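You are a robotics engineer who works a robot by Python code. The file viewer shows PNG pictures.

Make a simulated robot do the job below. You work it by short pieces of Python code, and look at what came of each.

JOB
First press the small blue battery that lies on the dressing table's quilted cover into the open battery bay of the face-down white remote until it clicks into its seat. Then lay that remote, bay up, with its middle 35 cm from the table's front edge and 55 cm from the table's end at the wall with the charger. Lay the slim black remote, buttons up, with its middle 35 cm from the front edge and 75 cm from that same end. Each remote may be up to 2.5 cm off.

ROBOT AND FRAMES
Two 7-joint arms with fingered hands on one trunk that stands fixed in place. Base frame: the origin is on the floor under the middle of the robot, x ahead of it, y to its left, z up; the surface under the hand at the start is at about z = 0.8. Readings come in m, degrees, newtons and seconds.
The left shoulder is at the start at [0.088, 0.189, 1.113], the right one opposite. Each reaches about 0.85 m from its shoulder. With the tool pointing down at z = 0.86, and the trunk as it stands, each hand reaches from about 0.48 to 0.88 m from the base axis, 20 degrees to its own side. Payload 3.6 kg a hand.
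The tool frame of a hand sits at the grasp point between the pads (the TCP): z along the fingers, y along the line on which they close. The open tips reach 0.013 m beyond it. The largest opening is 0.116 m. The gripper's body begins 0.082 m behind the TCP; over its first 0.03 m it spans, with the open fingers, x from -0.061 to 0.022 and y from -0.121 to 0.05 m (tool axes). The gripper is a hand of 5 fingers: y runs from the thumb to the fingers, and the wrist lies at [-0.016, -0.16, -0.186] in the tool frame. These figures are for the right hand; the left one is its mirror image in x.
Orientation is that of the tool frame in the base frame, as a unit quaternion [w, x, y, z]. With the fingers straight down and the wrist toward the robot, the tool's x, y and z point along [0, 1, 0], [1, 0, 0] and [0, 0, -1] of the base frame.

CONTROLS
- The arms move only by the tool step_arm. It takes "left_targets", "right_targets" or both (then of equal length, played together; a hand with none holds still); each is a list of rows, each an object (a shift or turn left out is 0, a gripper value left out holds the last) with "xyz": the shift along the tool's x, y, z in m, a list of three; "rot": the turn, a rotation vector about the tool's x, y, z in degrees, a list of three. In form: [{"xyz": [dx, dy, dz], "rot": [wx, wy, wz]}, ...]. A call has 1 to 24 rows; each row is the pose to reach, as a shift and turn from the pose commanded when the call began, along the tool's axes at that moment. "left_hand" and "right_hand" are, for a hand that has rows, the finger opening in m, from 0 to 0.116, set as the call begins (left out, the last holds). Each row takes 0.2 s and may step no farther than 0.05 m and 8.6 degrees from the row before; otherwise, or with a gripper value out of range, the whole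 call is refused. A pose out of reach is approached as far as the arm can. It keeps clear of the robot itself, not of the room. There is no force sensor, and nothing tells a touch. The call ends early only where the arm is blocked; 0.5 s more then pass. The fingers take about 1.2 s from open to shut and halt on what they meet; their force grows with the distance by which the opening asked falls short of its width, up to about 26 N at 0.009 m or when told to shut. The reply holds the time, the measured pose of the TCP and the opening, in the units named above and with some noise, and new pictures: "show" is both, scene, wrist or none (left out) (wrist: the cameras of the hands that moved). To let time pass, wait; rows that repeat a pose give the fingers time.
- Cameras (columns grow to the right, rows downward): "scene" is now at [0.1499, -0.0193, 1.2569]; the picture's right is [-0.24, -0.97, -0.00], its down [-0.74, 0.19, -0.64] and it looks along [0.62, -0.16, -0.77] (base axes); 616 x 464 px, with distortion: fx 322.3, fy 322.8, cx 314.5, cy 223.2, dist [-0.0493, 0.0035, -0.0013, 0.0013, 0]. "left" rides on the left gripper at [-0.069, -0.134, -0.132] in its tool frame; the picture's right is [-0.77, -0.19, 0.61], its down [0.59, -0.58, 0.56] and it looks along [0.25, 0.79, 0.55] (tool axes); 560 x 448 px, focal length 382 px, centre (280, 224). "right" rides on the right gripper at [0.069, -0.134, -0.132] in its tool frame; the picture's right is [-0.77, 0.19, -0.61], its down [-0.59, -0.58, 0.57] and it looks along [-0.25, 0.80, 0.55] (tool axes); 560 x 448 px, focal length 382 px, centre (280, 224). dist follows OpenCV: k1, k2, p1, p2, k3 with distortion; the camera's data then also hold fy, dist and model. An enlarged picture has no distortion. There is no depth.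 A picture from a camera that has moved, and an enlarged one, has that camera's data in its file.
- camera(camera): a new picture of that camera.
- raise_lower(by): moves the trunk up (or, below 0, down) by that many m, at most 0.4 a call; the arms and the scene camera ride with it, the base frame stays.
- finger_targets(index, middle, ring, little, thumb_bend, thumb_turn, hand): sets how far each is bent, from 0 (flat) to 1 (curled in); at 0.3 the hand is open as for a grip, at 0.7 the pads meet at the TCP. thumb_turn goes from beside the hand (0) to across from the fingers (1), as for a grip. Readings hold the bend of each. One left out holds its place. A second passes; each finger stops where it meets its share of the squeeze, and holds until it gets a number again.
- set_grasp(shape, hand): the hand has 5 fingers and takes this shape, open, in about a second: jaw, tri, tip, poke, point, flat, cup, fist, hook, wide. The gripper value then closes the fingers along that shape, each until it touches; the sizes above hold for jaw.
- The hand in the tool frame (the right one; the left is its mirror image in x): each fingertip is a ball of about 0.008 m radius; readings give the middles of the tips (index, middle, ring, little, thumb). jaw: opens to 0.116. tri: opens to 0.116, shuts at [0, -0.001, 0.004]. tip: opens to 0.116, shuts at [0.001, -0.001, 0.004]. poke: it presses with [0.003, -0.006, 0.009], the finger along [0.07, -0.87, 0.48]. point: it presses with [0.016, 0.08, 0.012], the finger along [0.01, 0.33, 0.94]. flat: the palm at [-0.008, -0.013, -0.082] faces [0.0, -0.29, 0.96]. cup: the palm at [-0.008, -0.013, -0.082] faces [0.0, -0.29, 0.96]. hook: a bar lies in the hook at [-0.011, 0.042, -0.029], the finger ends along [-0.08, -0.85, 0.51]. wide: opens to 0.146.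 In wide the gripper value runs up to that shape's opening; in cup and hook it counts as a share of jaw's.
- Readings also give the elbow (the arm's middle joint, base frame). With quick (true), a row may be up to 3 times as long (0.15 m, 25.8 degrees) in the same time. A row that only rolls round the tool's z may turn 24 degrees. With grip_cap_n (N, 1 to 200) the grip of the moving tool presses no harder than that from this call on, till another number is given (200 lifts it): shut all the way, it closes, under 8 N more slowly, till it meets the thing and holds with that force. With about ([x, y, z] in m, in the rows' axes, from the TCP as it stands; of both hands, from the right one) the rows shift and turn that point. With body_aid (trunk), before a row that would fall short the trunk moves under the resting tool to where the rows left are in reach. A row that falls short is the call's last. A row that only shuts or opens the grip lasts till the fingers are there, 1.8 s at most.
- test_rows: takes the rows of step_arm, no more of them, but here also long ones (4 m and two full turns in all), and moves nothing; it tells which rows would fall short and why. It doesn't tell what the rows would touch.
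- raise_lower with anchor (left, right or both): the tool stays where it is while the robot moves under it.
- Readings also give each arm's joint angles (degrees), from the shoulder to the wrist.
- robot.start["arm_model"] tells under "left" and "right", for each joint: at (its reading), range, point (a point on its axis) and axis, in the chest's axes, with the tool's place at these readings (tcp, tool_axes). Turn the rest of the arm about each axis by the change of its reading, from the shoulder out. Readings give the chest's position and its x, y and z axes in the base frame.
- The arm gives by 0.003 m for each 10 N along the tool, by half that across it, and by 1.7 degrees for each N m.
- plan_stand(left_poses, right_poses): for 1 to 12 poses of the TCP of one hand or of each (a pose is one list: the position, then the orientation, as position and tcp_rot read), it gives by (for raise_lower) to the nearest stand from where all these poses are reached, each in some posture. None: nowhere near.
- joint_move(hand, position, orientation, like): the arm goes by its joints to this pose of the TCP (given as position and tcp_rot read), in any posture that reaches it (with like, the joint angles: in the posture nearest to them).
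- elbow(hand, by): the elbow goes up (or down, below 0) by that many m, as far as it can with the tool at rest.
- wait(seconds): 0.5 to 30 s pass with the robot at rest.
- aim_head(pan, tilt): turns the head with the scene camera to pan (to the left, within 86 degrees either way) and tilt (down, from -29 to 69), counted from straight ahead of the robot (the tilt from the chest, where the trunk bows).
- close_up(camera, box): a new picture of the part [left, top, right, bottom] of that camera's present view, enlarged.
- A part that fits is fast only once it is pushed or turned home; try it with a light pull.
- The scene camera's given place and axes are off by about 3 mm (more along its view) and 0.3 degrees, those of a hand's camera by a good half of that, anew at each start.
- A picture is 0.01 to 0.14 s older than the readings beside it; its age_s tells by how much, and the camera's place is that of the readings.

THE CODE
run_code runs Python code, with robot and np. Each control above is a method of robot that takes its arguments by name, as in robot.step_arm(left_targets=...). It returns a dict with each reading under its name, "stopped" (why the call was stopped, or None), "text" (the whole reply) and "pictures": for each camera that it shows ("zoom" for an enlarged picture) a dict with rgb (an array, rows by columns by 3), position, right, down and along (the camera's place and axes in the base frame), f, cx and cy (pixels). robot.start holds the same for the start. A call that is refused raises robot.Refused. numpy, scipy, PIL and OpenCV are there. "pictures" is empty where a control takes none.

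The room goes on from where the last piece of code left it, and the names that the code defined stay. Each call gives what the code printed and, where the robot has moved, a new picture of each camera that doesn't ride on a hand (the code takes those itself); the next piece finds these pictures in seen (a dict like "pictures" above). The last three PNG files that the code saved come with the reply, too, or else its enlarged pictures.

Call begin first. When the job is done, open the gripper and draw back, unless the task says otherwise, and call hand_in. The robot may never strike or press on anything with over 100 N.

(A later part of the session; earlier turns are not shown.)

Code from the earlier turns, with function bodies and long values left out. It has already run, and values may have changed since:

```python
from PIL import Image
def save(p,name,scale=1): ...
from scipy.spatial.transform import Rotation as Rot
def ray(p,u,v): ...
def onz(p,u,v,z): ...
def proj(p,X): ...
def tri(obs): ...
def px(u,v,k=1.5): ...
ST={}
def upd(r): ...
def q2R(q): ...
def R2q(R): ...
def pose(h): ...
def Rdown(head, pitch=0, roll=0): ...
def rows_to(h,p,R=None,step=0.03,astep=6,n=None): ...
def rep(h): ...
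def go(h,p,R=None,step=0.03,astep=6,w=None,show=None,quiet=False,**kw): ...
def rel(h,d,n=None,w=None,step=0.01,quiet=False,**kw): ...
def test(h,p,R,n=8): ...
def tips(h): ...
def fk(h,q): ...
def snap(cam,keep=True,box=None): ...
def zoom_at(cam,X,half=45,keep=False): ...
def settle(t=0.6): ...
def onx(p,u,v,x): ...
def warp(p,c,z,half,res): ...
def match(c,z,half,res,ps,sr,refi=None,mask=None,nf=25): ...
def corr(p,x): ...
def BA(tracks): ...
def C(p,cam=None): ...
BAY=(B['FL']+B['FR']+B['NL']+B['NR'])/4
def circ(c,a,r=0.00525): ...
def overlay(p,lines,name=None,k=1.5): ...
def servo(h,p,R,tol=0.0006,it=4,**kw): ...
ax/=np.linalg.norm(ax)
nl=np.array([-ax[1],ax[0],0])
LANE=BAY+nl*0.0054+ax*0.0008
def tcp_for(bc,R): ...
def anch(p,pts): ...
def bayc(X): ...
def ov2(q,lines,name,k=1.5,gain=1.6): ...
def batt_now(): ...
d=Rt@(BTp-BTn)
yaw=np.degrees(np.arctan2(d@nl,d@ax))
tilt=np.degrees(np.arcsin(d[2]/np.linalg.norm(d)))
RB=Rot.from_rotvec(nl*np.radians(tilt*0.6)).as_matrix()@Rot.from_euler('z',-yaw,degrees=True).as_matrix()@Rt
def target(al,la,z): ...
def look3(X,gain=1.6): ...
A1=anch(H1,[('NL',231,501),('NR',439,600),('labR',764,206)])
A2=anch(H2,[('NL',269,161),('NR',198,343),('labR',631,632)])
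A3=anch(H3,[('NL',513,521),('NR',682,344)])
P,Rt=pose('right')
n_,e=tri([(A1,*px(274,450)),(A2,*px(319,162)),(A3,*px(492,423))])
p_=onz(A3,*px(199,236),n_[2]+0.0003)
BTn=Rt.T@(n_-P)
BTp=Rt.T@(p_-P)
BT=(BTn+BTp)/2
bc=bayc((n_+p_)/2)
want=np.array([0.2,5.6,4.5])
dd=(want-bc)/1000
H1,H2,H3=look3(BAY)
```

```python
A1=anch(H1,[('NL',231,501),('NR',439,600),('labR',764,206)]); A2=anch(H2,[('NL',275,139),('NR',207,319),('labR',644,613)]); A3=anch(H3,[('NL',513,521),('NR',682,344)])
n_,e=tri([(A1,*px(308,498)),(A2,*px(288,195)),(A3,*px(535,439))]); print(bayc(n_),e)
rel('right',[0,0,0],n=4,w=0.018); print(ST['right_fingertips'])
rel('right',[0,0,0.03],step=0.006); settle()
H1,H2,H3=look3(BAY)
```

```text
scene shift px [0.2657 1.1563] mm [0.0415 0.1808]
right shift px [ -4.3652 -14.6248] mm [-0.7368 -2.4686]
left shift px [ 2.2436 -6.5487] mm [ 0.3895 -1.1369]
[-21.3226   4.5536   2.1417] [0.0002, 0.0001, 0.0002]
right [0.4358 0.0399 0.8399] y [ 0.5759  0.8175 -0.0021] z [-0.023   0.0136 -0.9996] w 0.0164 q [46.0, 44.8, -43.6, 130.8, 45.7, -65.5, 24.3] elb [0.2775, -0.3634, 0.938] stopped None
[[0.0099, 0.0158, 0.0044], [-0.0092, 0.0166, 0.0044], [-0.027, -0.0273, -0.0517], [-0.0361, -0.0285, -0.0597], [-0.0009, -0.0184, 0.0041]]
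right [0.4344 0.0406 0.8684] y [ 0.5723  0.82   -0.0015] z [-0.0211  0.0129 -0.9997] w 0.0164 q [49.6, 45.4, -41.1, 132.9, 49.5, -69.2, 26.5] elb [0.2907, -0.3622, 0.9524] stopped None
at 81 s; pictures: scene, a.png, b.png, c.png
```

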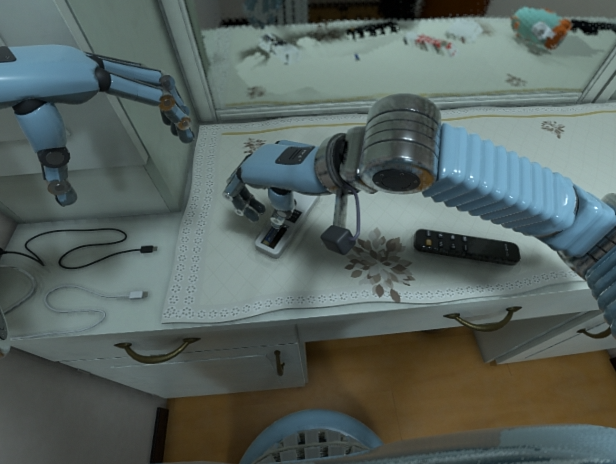

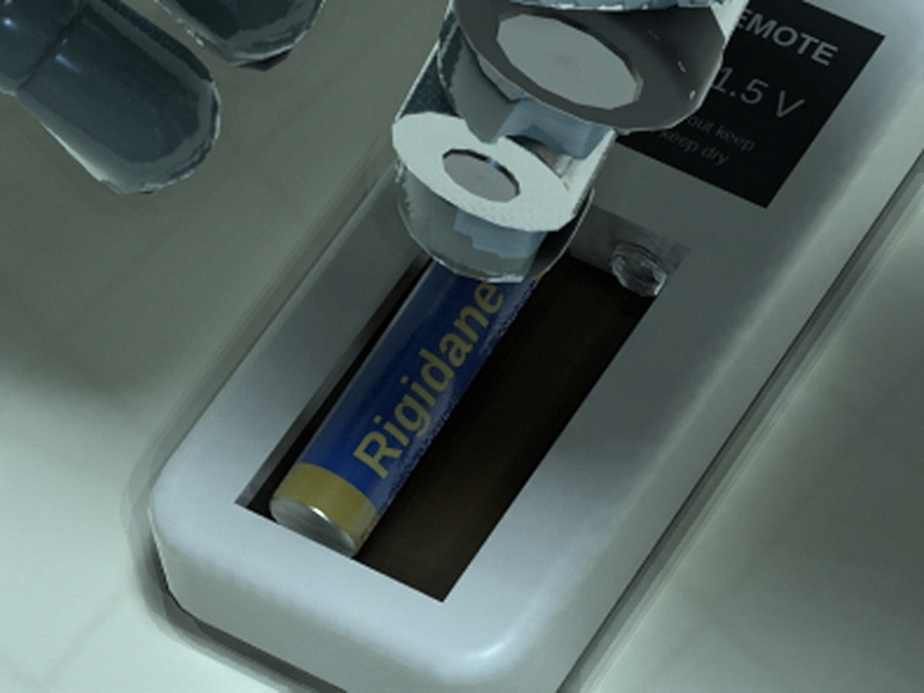

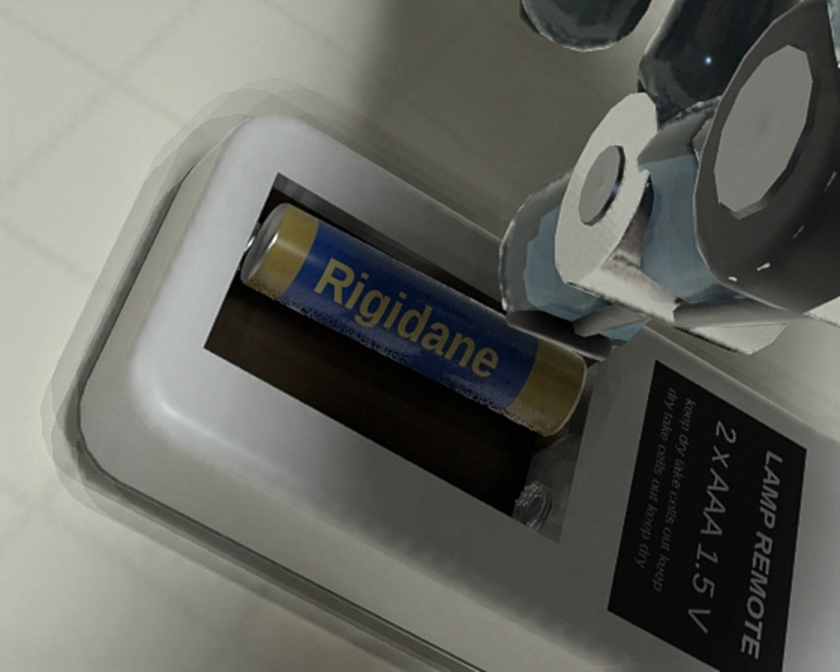

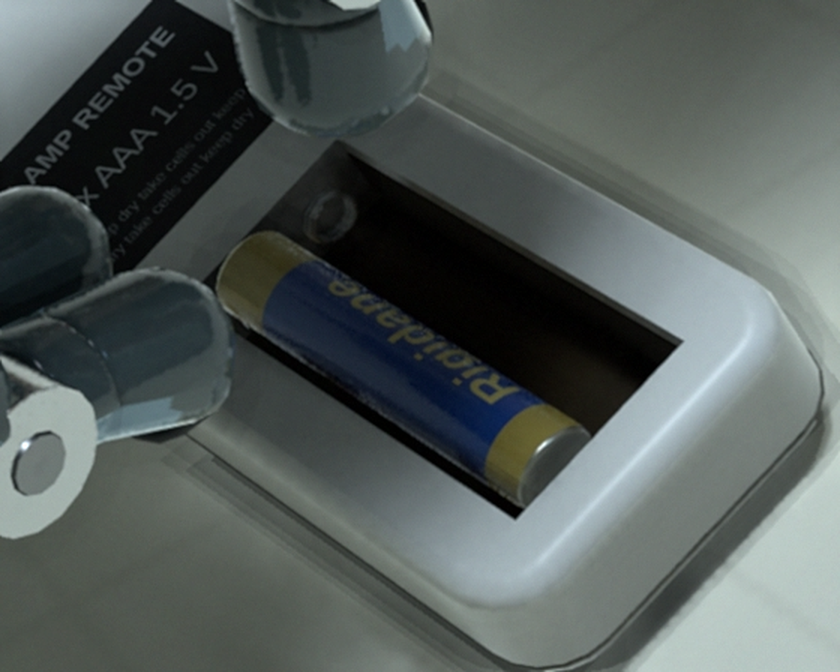

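```python
A1=anch(H1,[('NL',234,502),('NR',442,602),('labR',766,208)]); A2=anch(H2,[('NL',277,173),('NR',204,347),('labR',608,609)]); A3=anch(H3,[('NL',516,519),('NR',684,341),('FR',338,139)])
n_,e=tri([(A1,*px(312,527)),(A2,*px(264,245)),(A3,*px(558,468))]); print(bayc(n_),e)
p_,e=tri([(A2,*px(562,393)),(A3,*px(254,273))]); print(bayc(p_),e)
rel('right',[0,0,0.04],step=0.02)
upd(robot.set_grasp(shape='point',hand='right')); print(ST['right_fingertips'],ST['right_bend'],ST['right_width'])
ft=np.array(ST['right_fingertips'][0])
for hdg,pt in((57,0),(75,0),(90,0),(75,10),(75,-10)):
    R_=Rdown(hdg,pt); T=LANE+[0,0,0.008]-R_@ft; print(hdg,pt,T,R_@[0.01,0.33,0.94],test('right',T,R_))
```

```text
scene shift px [2.0434 2.2674] mm [0.3195 0.3545]
right shift px [-11.3335  -1.0755] mm [-2.1494 -0.204 ]
left shift px [ 3.0057 -7.77  ] mm [ 0.5218 -1.3489]
[-21.562    4.9215  -3.3339] [0.0003, 0.0002, 0.0001]
[20.6088  5.8616 -0.5197] [0.0001, 0.0001]
right [0.4343 0.0407 0.908 ] y [ 0.5775  0.8164 -0.0022] z [-0.023   0.0136 -0.9996] w 0.0166 q [54.7, 45.8, -38.0, 134.2, 54.8, -73.5, 29.1] elb [0.3127, -0.3605, 0.9715] stopped None
[[0.0151, 0.0792, 0.003], [-0.011, -0.0276, -0.0472], [-0.0258, -0.0304, -0.0545], [-0.0394, -0.0321, -0.0588], [0.0202, 0.0322, -0.0378]] [0.22, 0.96, 0.97, 0.96, 0.95, 0.84] 0.0002
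57 0 [ 0.4044 -0.0392  0.838 ] [ 0.1713  0.2822 -0.94  ] every row is in reach
right fingertips at the last pose, as now bent (base frame): [[0.435, 0.034, 0.835], [0.399, -0.069, 0.887], [0.41, -0.08, 0.897], [0.421, -0.087, 0.902], [0.406, -0.003, 0.877]]
75 0 [ 0.4289 -0.045   0.838 ] [ 0.0758  0.3213 -0.94  ] every row is in reach
right fingertips at the last pose, as now bent (base frame): [[0.435, 0.033, 0.835], [0.433, -0.075, 0.888], [0.447, -0.083, 0.898], [0.458, -0.086, 0.903], [0.419, -0.01, 0.876]]
90 0 [ 0.45   -0.0438  0.838 ] [-0.01  0.33 -0.94] every row is in reach
right fingertips at the last pose, as now bent (base frame): [[0.436, 0.033, 0.835], [0.462, -0.072, 0.89], [0.477, -0.076, 0.898], [0.489, -0.076, 0.903], [0.432, -0.014, 0.876]]
75 10 [ 0.4294 -0.0433  0.8517] [ 0.0322  0.1588 -0.983 ] every row is in reach
right fingertips at the last pose, as now bent (base frame): [[0.435, 0.033, 0.835], [0.437, -0.063, 0.91], [0.449, -0.07, 0.916], [0.462, -0.073, 0.922], [0.421, -0.004, 0.884]]
75 -10 [ 0.4291 -0.0443  0.8242] [ 0.1167  0.4742 -0.8684] every row is in reach
right fingertips at the last pose, as now bent (base frame): [[0.436, 0.033, 0.835], [0.432, -0.082, 0.874], [0.444, -0.091, 0.879], [0.456, -0.096, 0.885], [0.419, -0.018, 0.868]]
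at 86 s; pictures: scene
```

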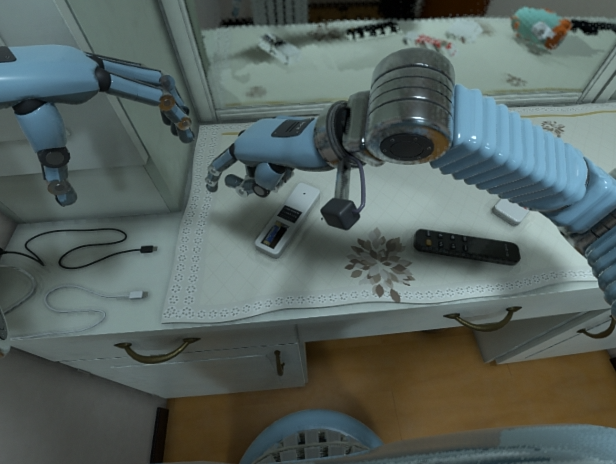

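```python
RP=Rdown(78,10)
PR=BAY+ax*0.002+nl*0.0053
def ftarget(z): return PR+[0,0,z]-RP@ft
go('right',ftarget(0.04),RP,step=0.02,astep=4)
servo('right',ftarget(0.018),RP,tol=0.0009); settle()
print(bayc(tips('right')[0]))
H1,H2,H3=look3(BAY)
```

```text
right [ 0.4364 -0.0445  0.8843] y [ 0.2048  0.9646 -0.1662] z [-0.0331 -0.1629 -0.9861] w 0.1078 q [53.7, 57.6, -35.0, 122.3, 86.1, -70.9, -12.4] elb [0.2901, -0.4066, 1.011] stopped None
right [ 0.4348 -0.0419  0.8615] y [ 0.1983  0.9645 -0.1747] z [-0.0394 -0.1702 -0.9846] w 0.1078 q [51.7, 56.6, -36.8, 121.4, 83.9, -69.6, -14.0] elb [0.282, -0.411, 0.9988] stopped None
[ 0.9717  5.8309 16.1454]
at 95 s; pictures: scene, a.png, b.png, c.png
```

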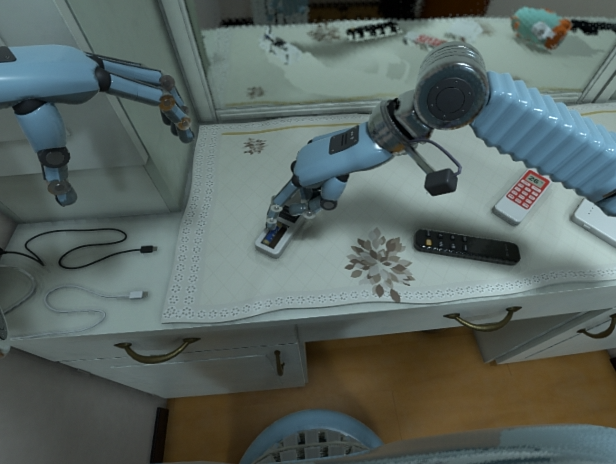

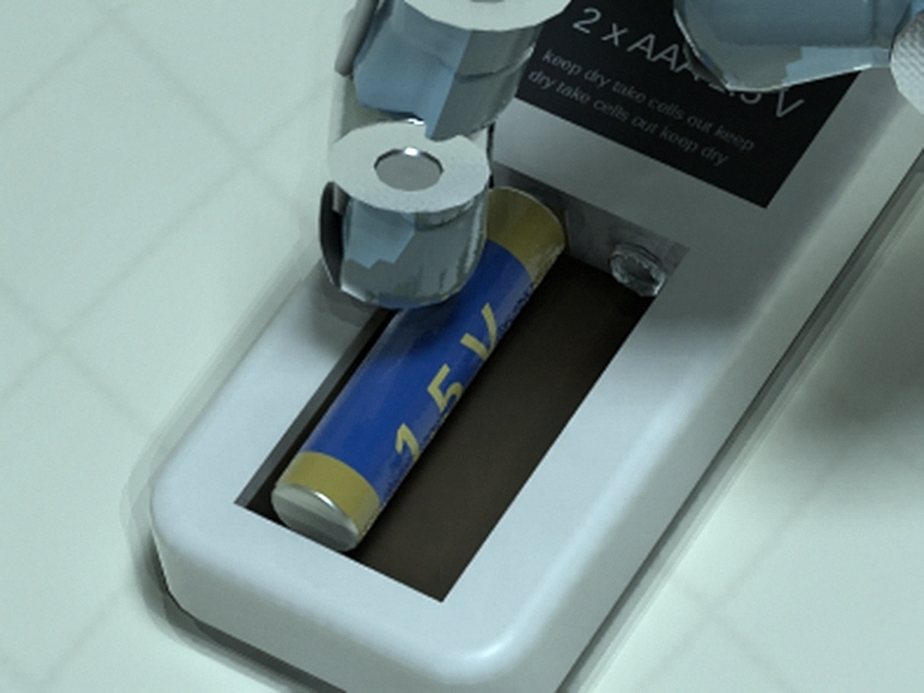

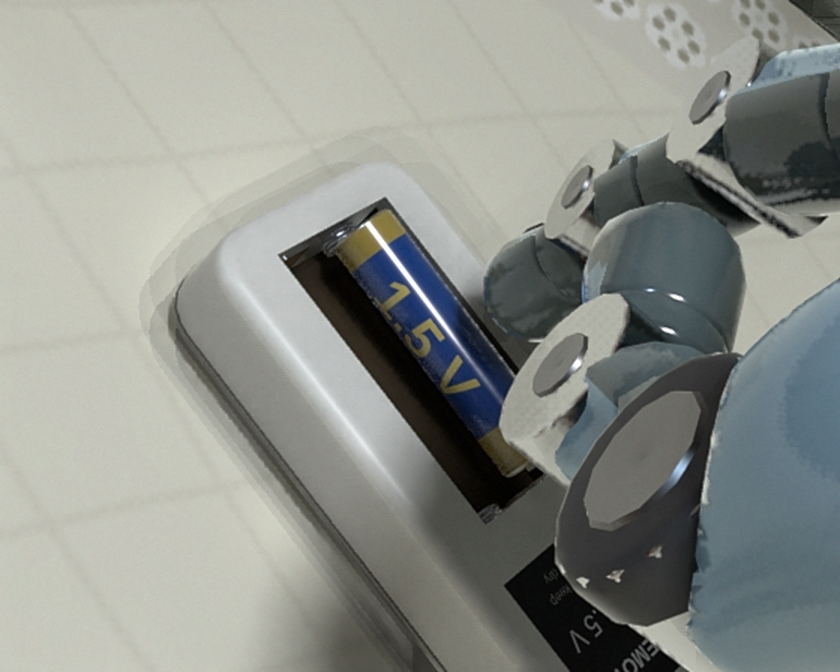

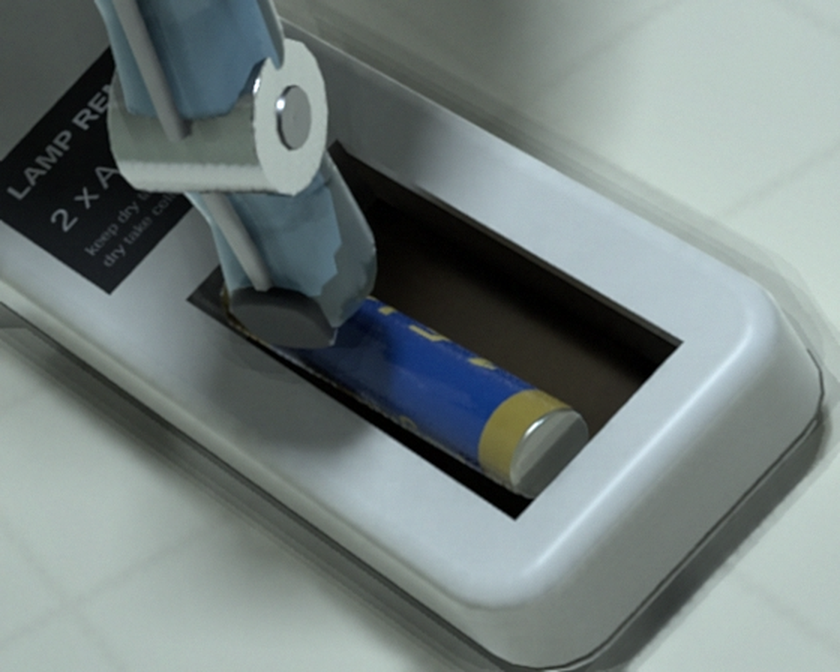

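```python
cmdz=0; strip=[]
def press_step(dz):
    global cmdz
    rel('right',[0,0,-dz],n=3,quiet=True); settle(0.5); cmdz+=dz
    P,Rt=pose('right')
    print('cmd',round(cmdz*1000,1),'tip',bayc(tips('right')[0]).round(1),'tcp z',P[2],'rigid tip',bayc(P+Rt@ft).round(1),ST['right_fingertips'][0],ST['right_bend'][0])
    h=zoom_at('scene',BAY,30); strip.append(np.clip(h['rgb']*1.6,0,255).astype(np.uint8)); return h
for dz in (0.004,0.003,0.002,0.002): h=press_step(dz)
Image.fromarray(np.vstack([np.hstack(strip[0:2]),np.hstack(strip[2:4])])).save('a.png')
h=zoom_at('left',BAY,45); save(dict(rgb=np.clip(h['rgb']*1.6,0,255).astype(np.uint8)),'b.png',1.5)
```

```text
cmd 4.0 tip [ 1.3  4.3 13.2] tcp z 0.8582 rigid tip [ 0.6  5.9 14.5] [0.0151, 0.0777, 0.0046] 0.23
cmd 7.0 tip [ 1.9  4.6 10.5] tcp z 0.8555 rigid tip [ 1.3  6.2 11.8] [0.0151, 0.0777, 0.0046] 0.23
cmd 9.0 tip [0.7 5.2 6. ] tcp z 0.8519 rigid tip [0.3 6.2 8.2] [0.0151, 0.0785, 0.0054] 0.23
cmd 11.0 tip [1.5 4.5 6.3] tcp z 0.8512 rigid tip [0.9 5.9 7.7] [0.015, 0.078, 0.0046] 0.23
at 105 s; pictures: scene, a.png, b.png
```

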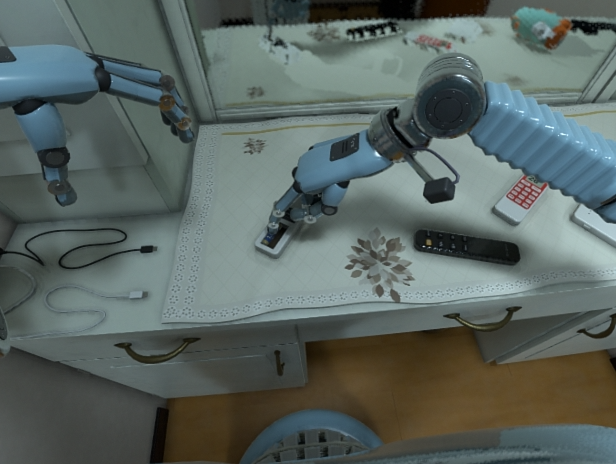

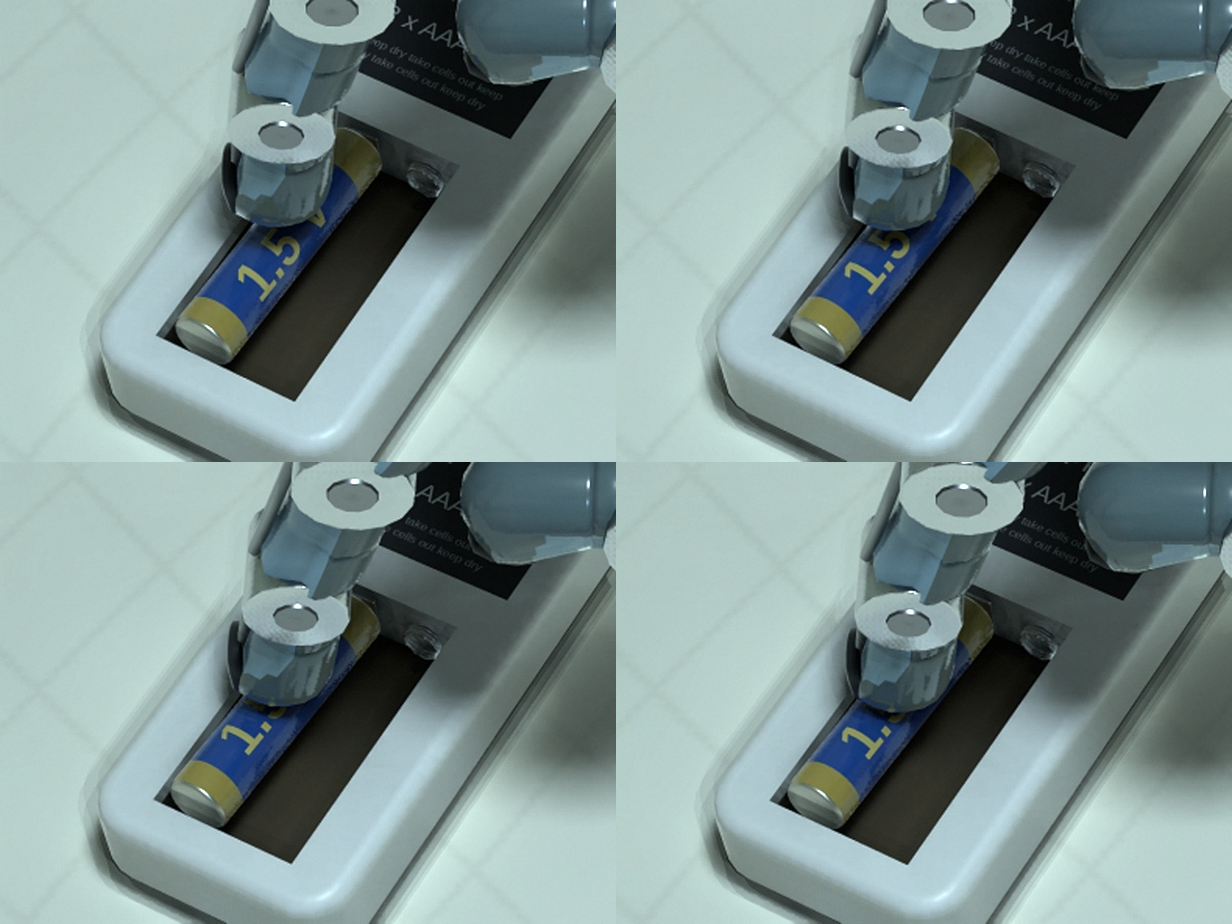

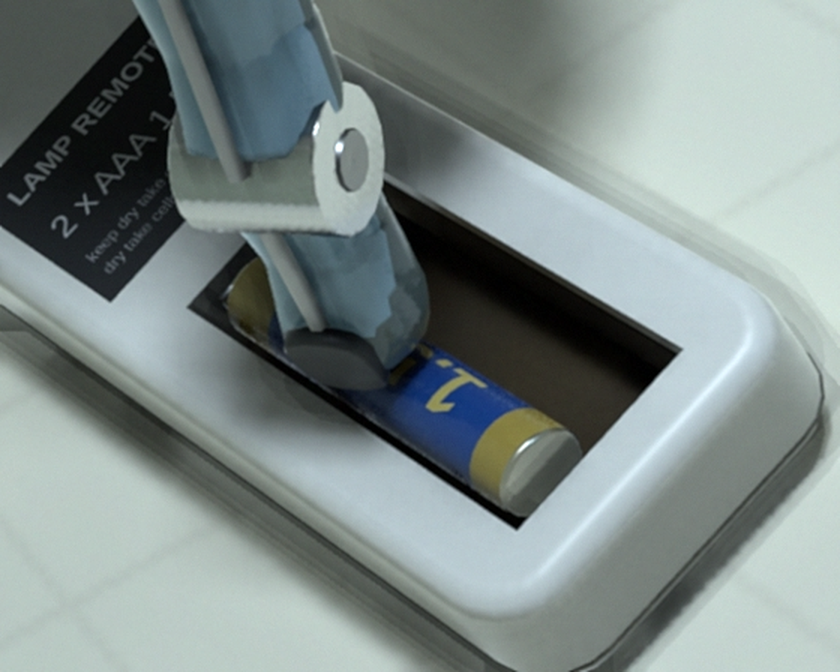

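```python
strip=[]
for dz in (0.002,0.002): h=press_step(dz)
Image.fromarray(np.hstack(strip[0:2])).save('a.png')
h=zoom_at('left',BAY,45); save(dict(rgb=np.clip(h['rgb']*1.6,0,255).astype(np.uint8)),'b.png',1.5)
```

```text
cmd 13.0 tip [1.3 3.2 4.2] tcp z 0.848 rigid tip [1.  6.  4.6] [0.0159, 0.0766, 0.0039] 0.23
cmd 15.0 tip [1.7 5.5 4.4] tcp z 0.8476 rigid tip [0.8 6.2 4.6] [0.0145, 0.0783, 0.0033] 0.23
at 109 s; pictures: scene, a.png, b.png
```

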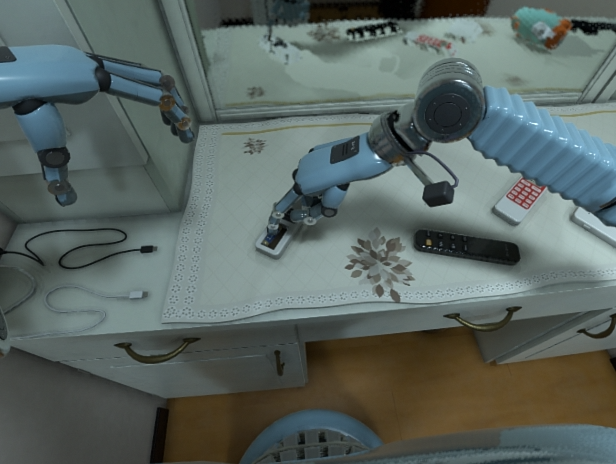

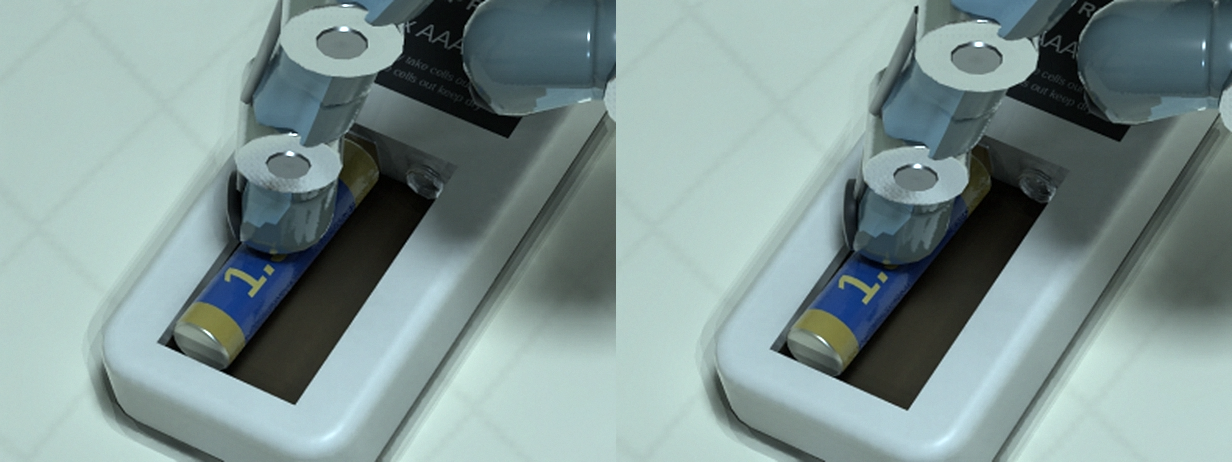

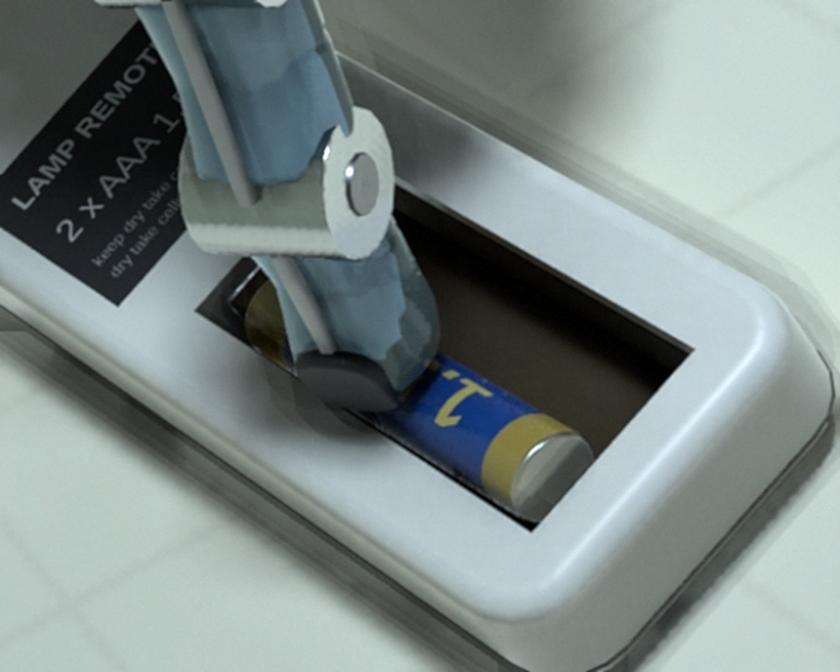

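```python
rel('right',[0,0,0.016],n=5); settle(); print(bayc(tips('right')[0]))
H1,H2,H3=look3(BAY)
```

```text
right [ 0.436 -0.043  0.861] y [ 0.2001  0.9634 -0.1785] z [-0.0399 -0.1741 -0.9839] w 0.0003 q [51.5, 56.8, -36.6, 121.4, 84.1, -69.5, -14.3] elb [0.2831, -0.4088, 0.9984] stopped None
[ 2.0718  5.6153 16.7991]
at 111 s; pictures: scene, a.png, b.png, c.png
```

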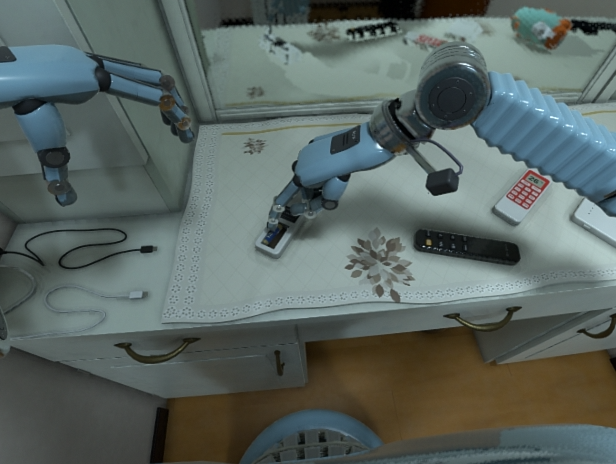

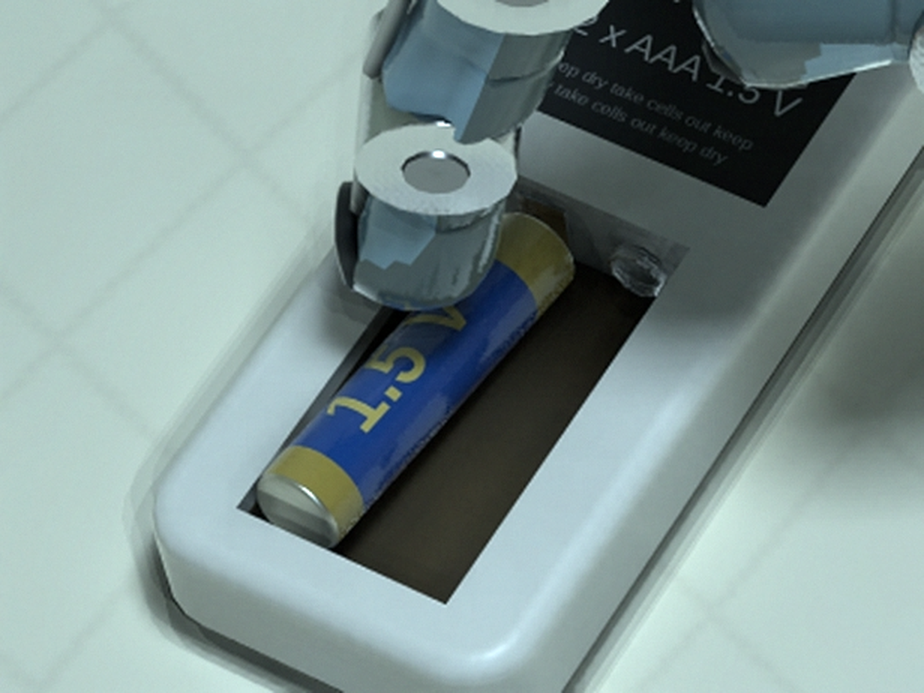

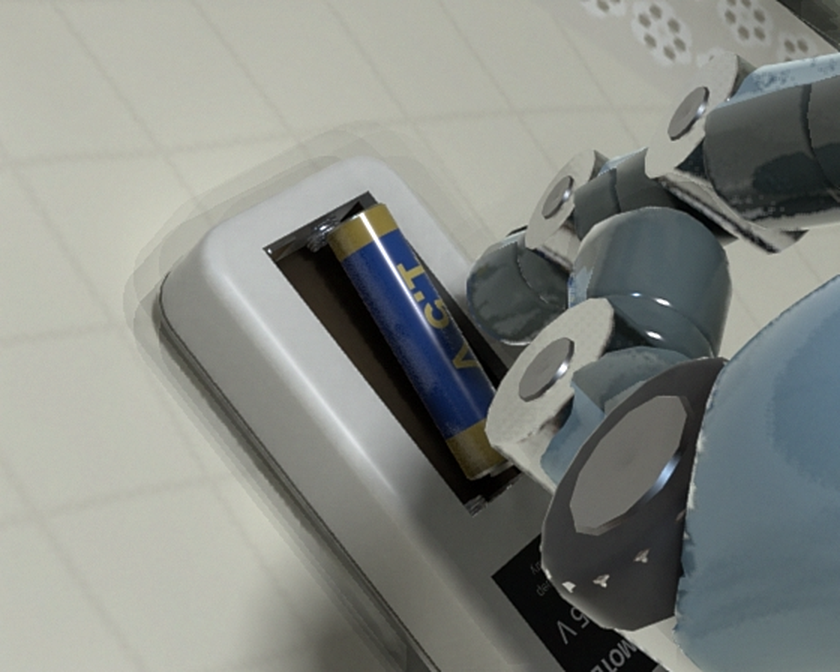

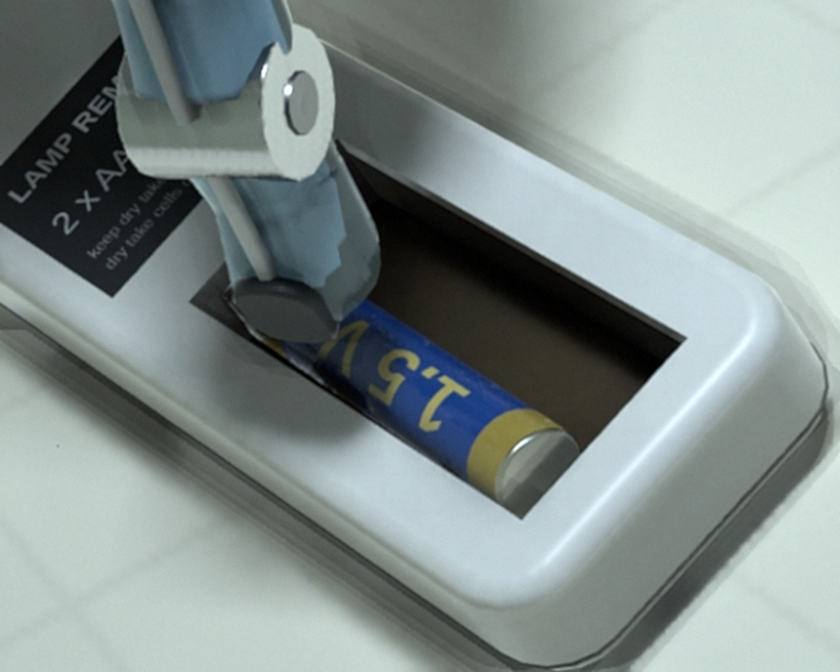

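```python
A1=anch(H1,[('NL',237,506),('NR',446,605),('labR',764,206),('FR',692,248)]); A2=anch(H2,[('NL',369,190),('NR',262,248),('labR',491,574)]); A3=anch(H3,[('NL',524,520),('NR',687,338),('FL',190,301)])
n_,e=tri([(A1,*px(297,514)),(A3,*px(537,474))]); print(bayc(n_),e)
p_,e=tri([(A1,*px(533,252)),(A2,*px(492,464))]); print(bayc(p_),e)
rel('right',ax*(-0.008)+nl*0.0003+[0,0,-0.002],n=4); print(bayc(tips('right')[0]))
cmdz=0; strip=[]
for dz in (0.005,0.004,0.003,0.002): h=press_step(dz)
Image.fromarray(np.vstack([np.hstack(strip[0:2]),np.hstack(strip[2:4])])).save('a.png')
h=zoom_at('left',BAY,45); save(dict(rgb=np.clip(h['rgb']*1.6,0,255).astype(np.uint8)),'b.png',1.5)
```

```text
scene shift px [4.092 2.703] mm [0.6397 0.4226]
right shift px [-10.7886  -2.9411] mm [-2.3905 -0.6517]
left shift px [ 6.6959 -8.1471] mm [ 1.1623 -1.4142]
[-21.4799   7.0858  -1.6411] [0.0004, 0.0004]
[20.5062  5.6532 -8.3154] [0.0002, 0.0002]
right [ 0.4278 -0.0396  0.8586] y [ 0.1999  0.9634 -0.1787] z [-0.0419 -0.1739 -0.9839] w 0.0003 q [51.2, 56.4, -37.2, 123.0, 82.6, -69.4, -12.5] elb [0.2803, -0.4065, 0.997] stopped None
[-6.5795  3.9811 14.6147]
cmd 5.0 tip [-8.1  5.1 12.2] tcp z 0.8559 rigid tip [-8.   6.3 12.2] [0.0157, 0.0781, 0.0032] 0.23
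cmd 9.0 tip [-6.2  4.   6.1] tcp z 0.8503 rigid tip [-6.   7.2  6.6] [0.0165, 0.0765, 0.004] 0.23
cmd 12.0 tip [-6.6  4.6  4. ] tcp z 0.848 rigid tip [-6.9  6.5  4.8] [0.0156, 0.0775, 0.0041] 0.23
cmd 14.0 tip [-6.   6.7  2.3] tcp z 0.8473 rigid tip [-6.6  8.7  4.4] [0.0153, 0.0774, 0.0054] 0.23
at 118 s; pictures: scene, a.png, b.png
```

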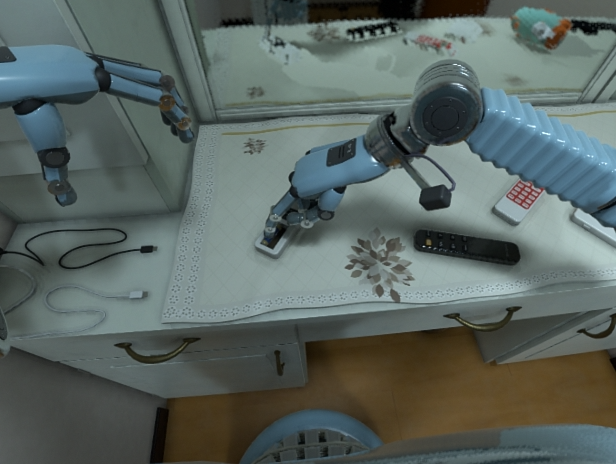

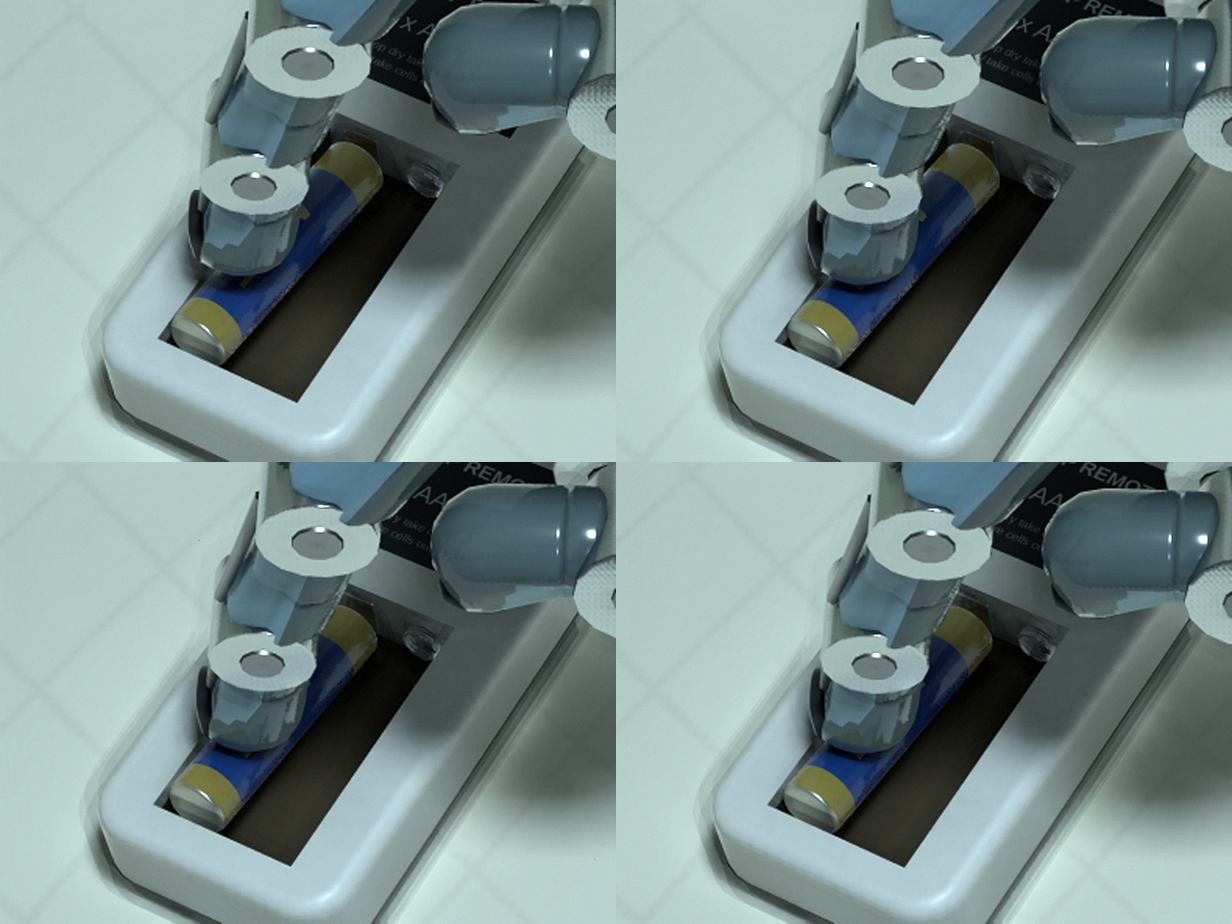

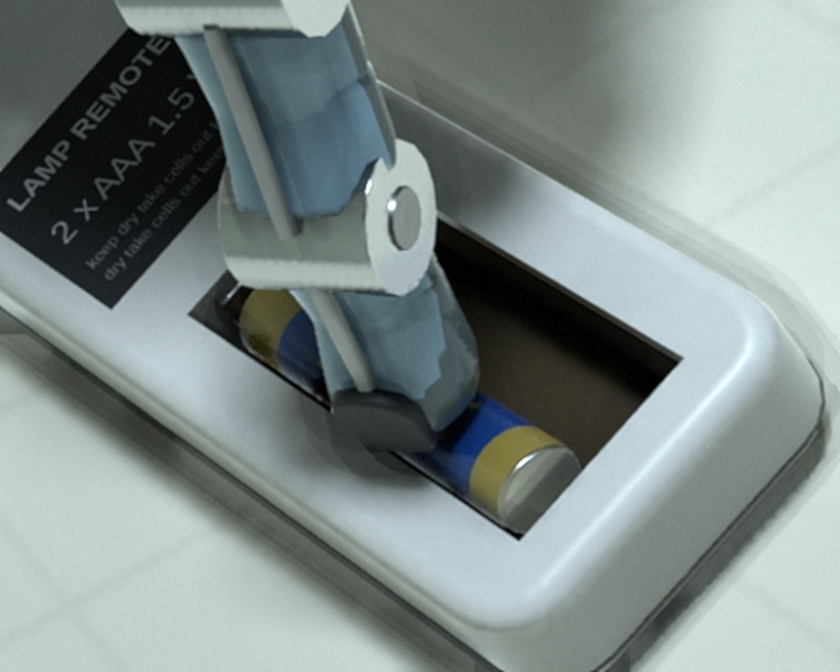

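```python
rel('right',[0,0,0.014],n=5); settle()
t=bayc(tips('right')[0]); print(t)
rel('right',ax*(-15-t[0])/1000+nl*(4.5-t[1])/1000,n=4); settle(); print(bayc(tips('right')[0]))
H1,H2,H3=look3(BAY)
```

```text
right [ 0.4284 -0.038   0.8602] y [ 0.1983  0.9645 -0.1747] z [-0.0394 -0.1702 -0.9846] w 0.0 q [51.3, 56.5, -37.1, 123.0, 82.8, -69.5, -12.4] elb [0.2834, -0.4038, 0.9978] stopped None
[-7.2672  4.1442 15.7364]
right [ 0.4227 -0.0333  0.8606] y [ 0.1982  0.9641 -0.1766] z [-0.0396 -0.1722 -0.9843] w 0.0 q [51.4, 56.2, -37.4, 124.2, 82.0, -69.6, -10.8] elb [0.279, -0.4027, 0.9961] stopped None
[-14.6971   4.8703  16.2364]
at 122 s; pictures: scene, a.png, b.png, c.png
```

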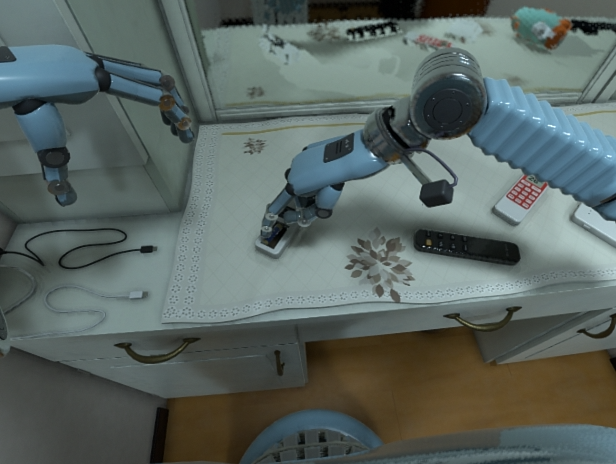

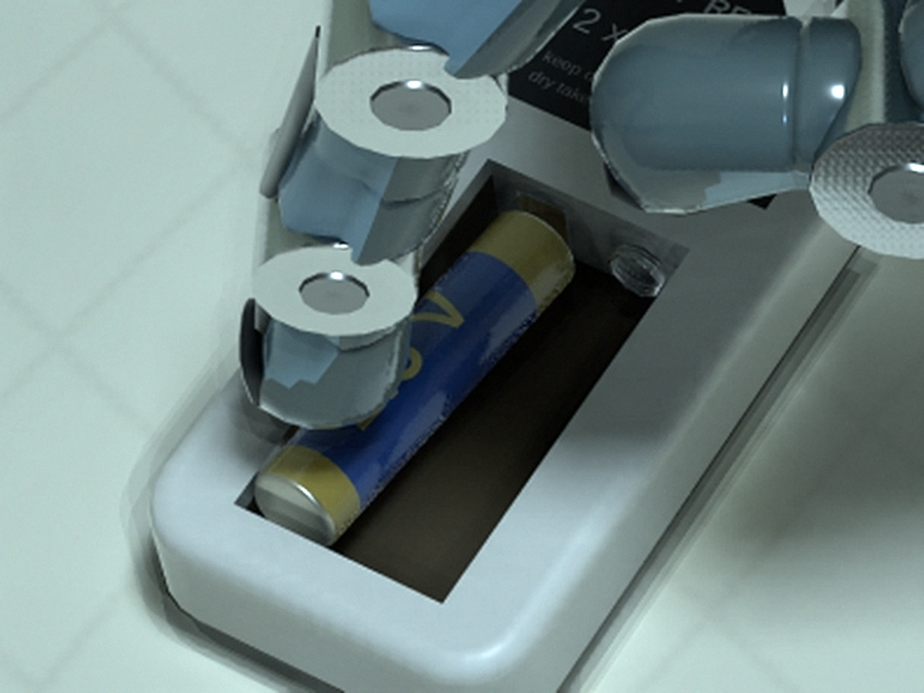

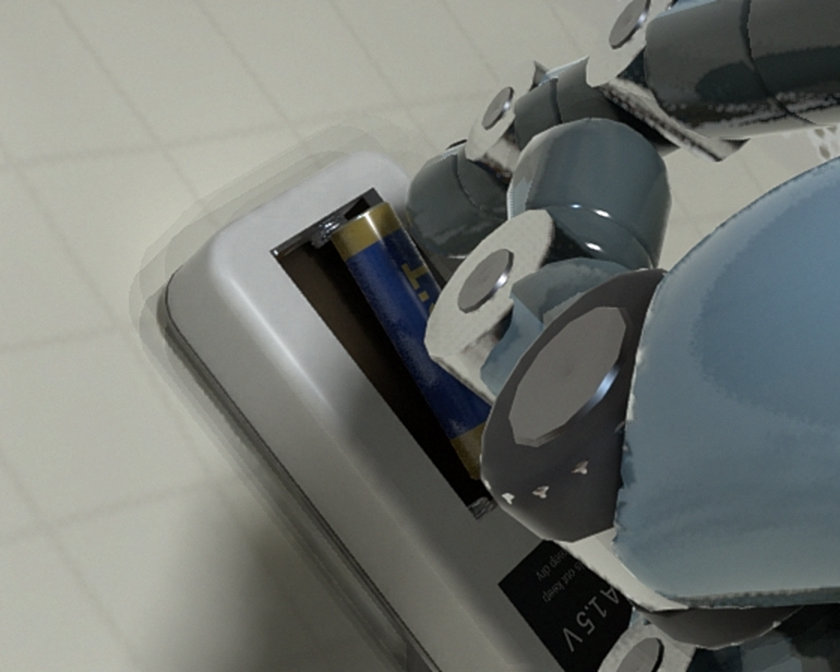

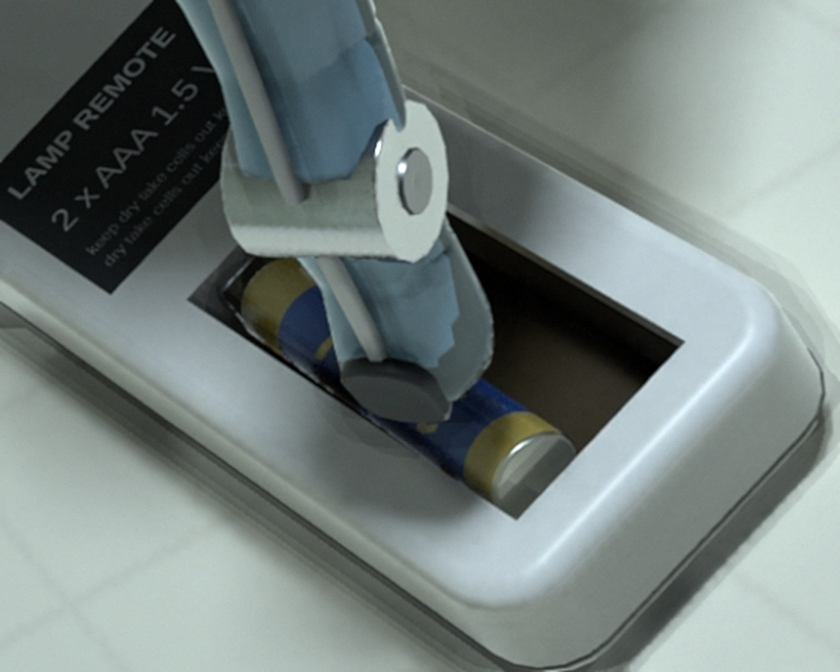

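```python
cmdz=0; strip=[]
for dz in (0.007,0.004,0.003,0.002): h=press_step(dz)
Image.fromarray(np.vstack([np.hstack(strip[0:2]),np.hstack(strip[2:4])])).save('a.png')
h=zoom_at('left',BAY,45); save(dict(rgb=np.clip(h['rgb']*1.6,0,255).astype(np.uint8)),'b.png',1.5)
```

```text
cmd 7.0 tip [-14.4   3.1   9.2] tcp z 0.8537 rigid tip [-14.    5.9   9.9] [0.0165, 0.0769, 0.0041] 0.23
cmd 11.0 tip [-13.7   5.    5.4] tcp z 0.8487 rigid tip [-14.8   7.5   5.2] [0.015, 0.0765, 0.0033] 0.23
cmd 14.0 tip [-16.4   5.2   2. ] tcp z 0.8469 rigid tip [-15.8   7.9   3.7] [0.0167, 0.0773, 0.0051] 0.23
cmd 16.0 tip [-15.1   5.8   0.3] tcp z 0.8448 rigid tip [-14.4   7.2   1.7] [0.0163, 0.0784, 0.0046] 0.23
at 128 s; pictures: scene, a.png, b.png
```

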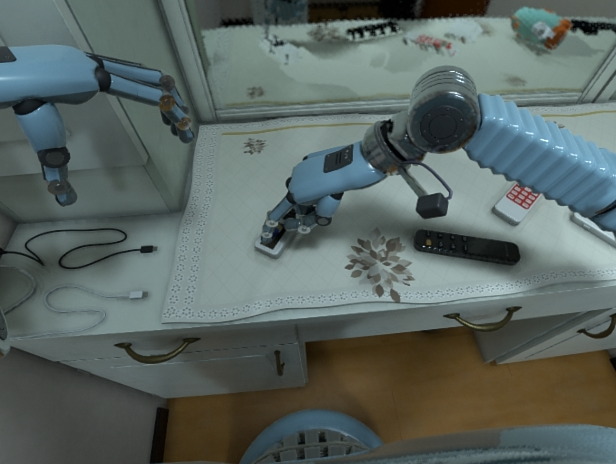

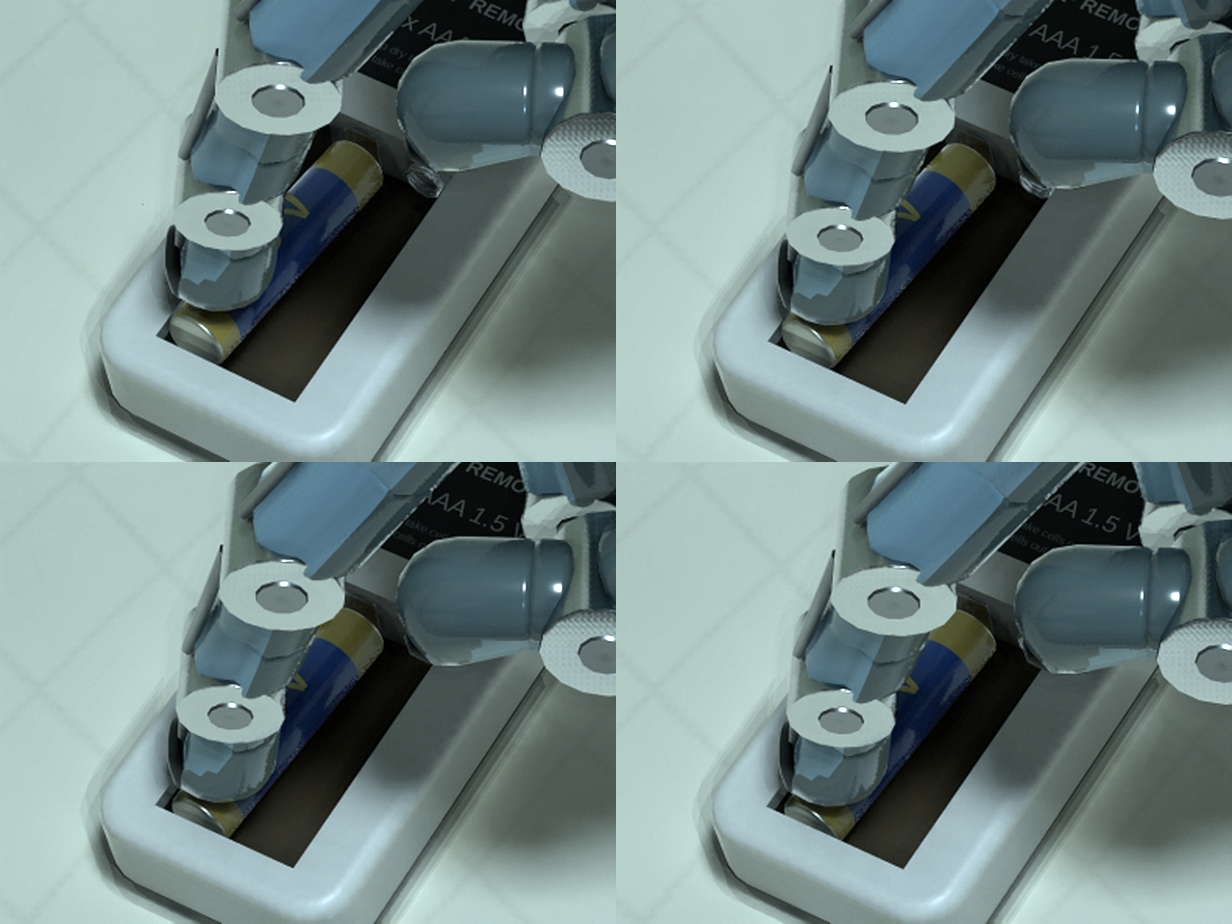

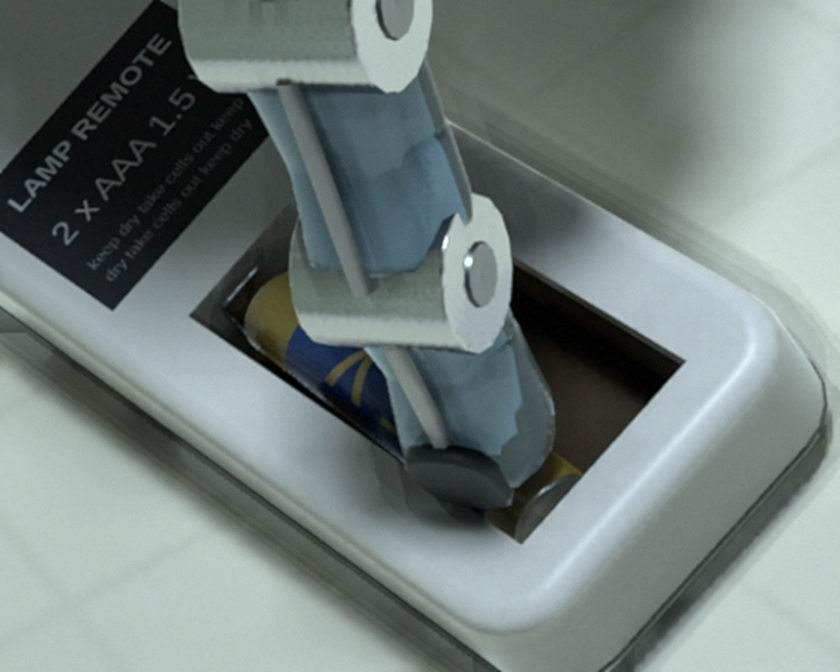

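```python
strip=[]
rel('right',nl*(-0.001),n=2,quiet=True)
for dz in (0.002,0.002): h=press_step(dz)
Image.fromarray(np.hstack(strip[0:2])).save('a.png')
h=zoom_at('left',BAY,45); save(dict(rgb=np.clip(h['rgb']*1.6,0,255).astype(np.uint8)),'b.png',1.5)
```

```text
cmd 18.0 tip [-15.7   3.3   0.7] tcp z 0.8442 rigid tip [-15.7   5.9   1.3] [0.0161, 0.077, 0.004] 0.23
cmd 20.0 tip [-13.5   4.7   0.8] tcp z 0.8437 rigid tip [-14.6   6.    1.4] [0.0146, 0.0777, 0.0039] 0.23
at 131 s; pictures: scene, a.png, b.png
```

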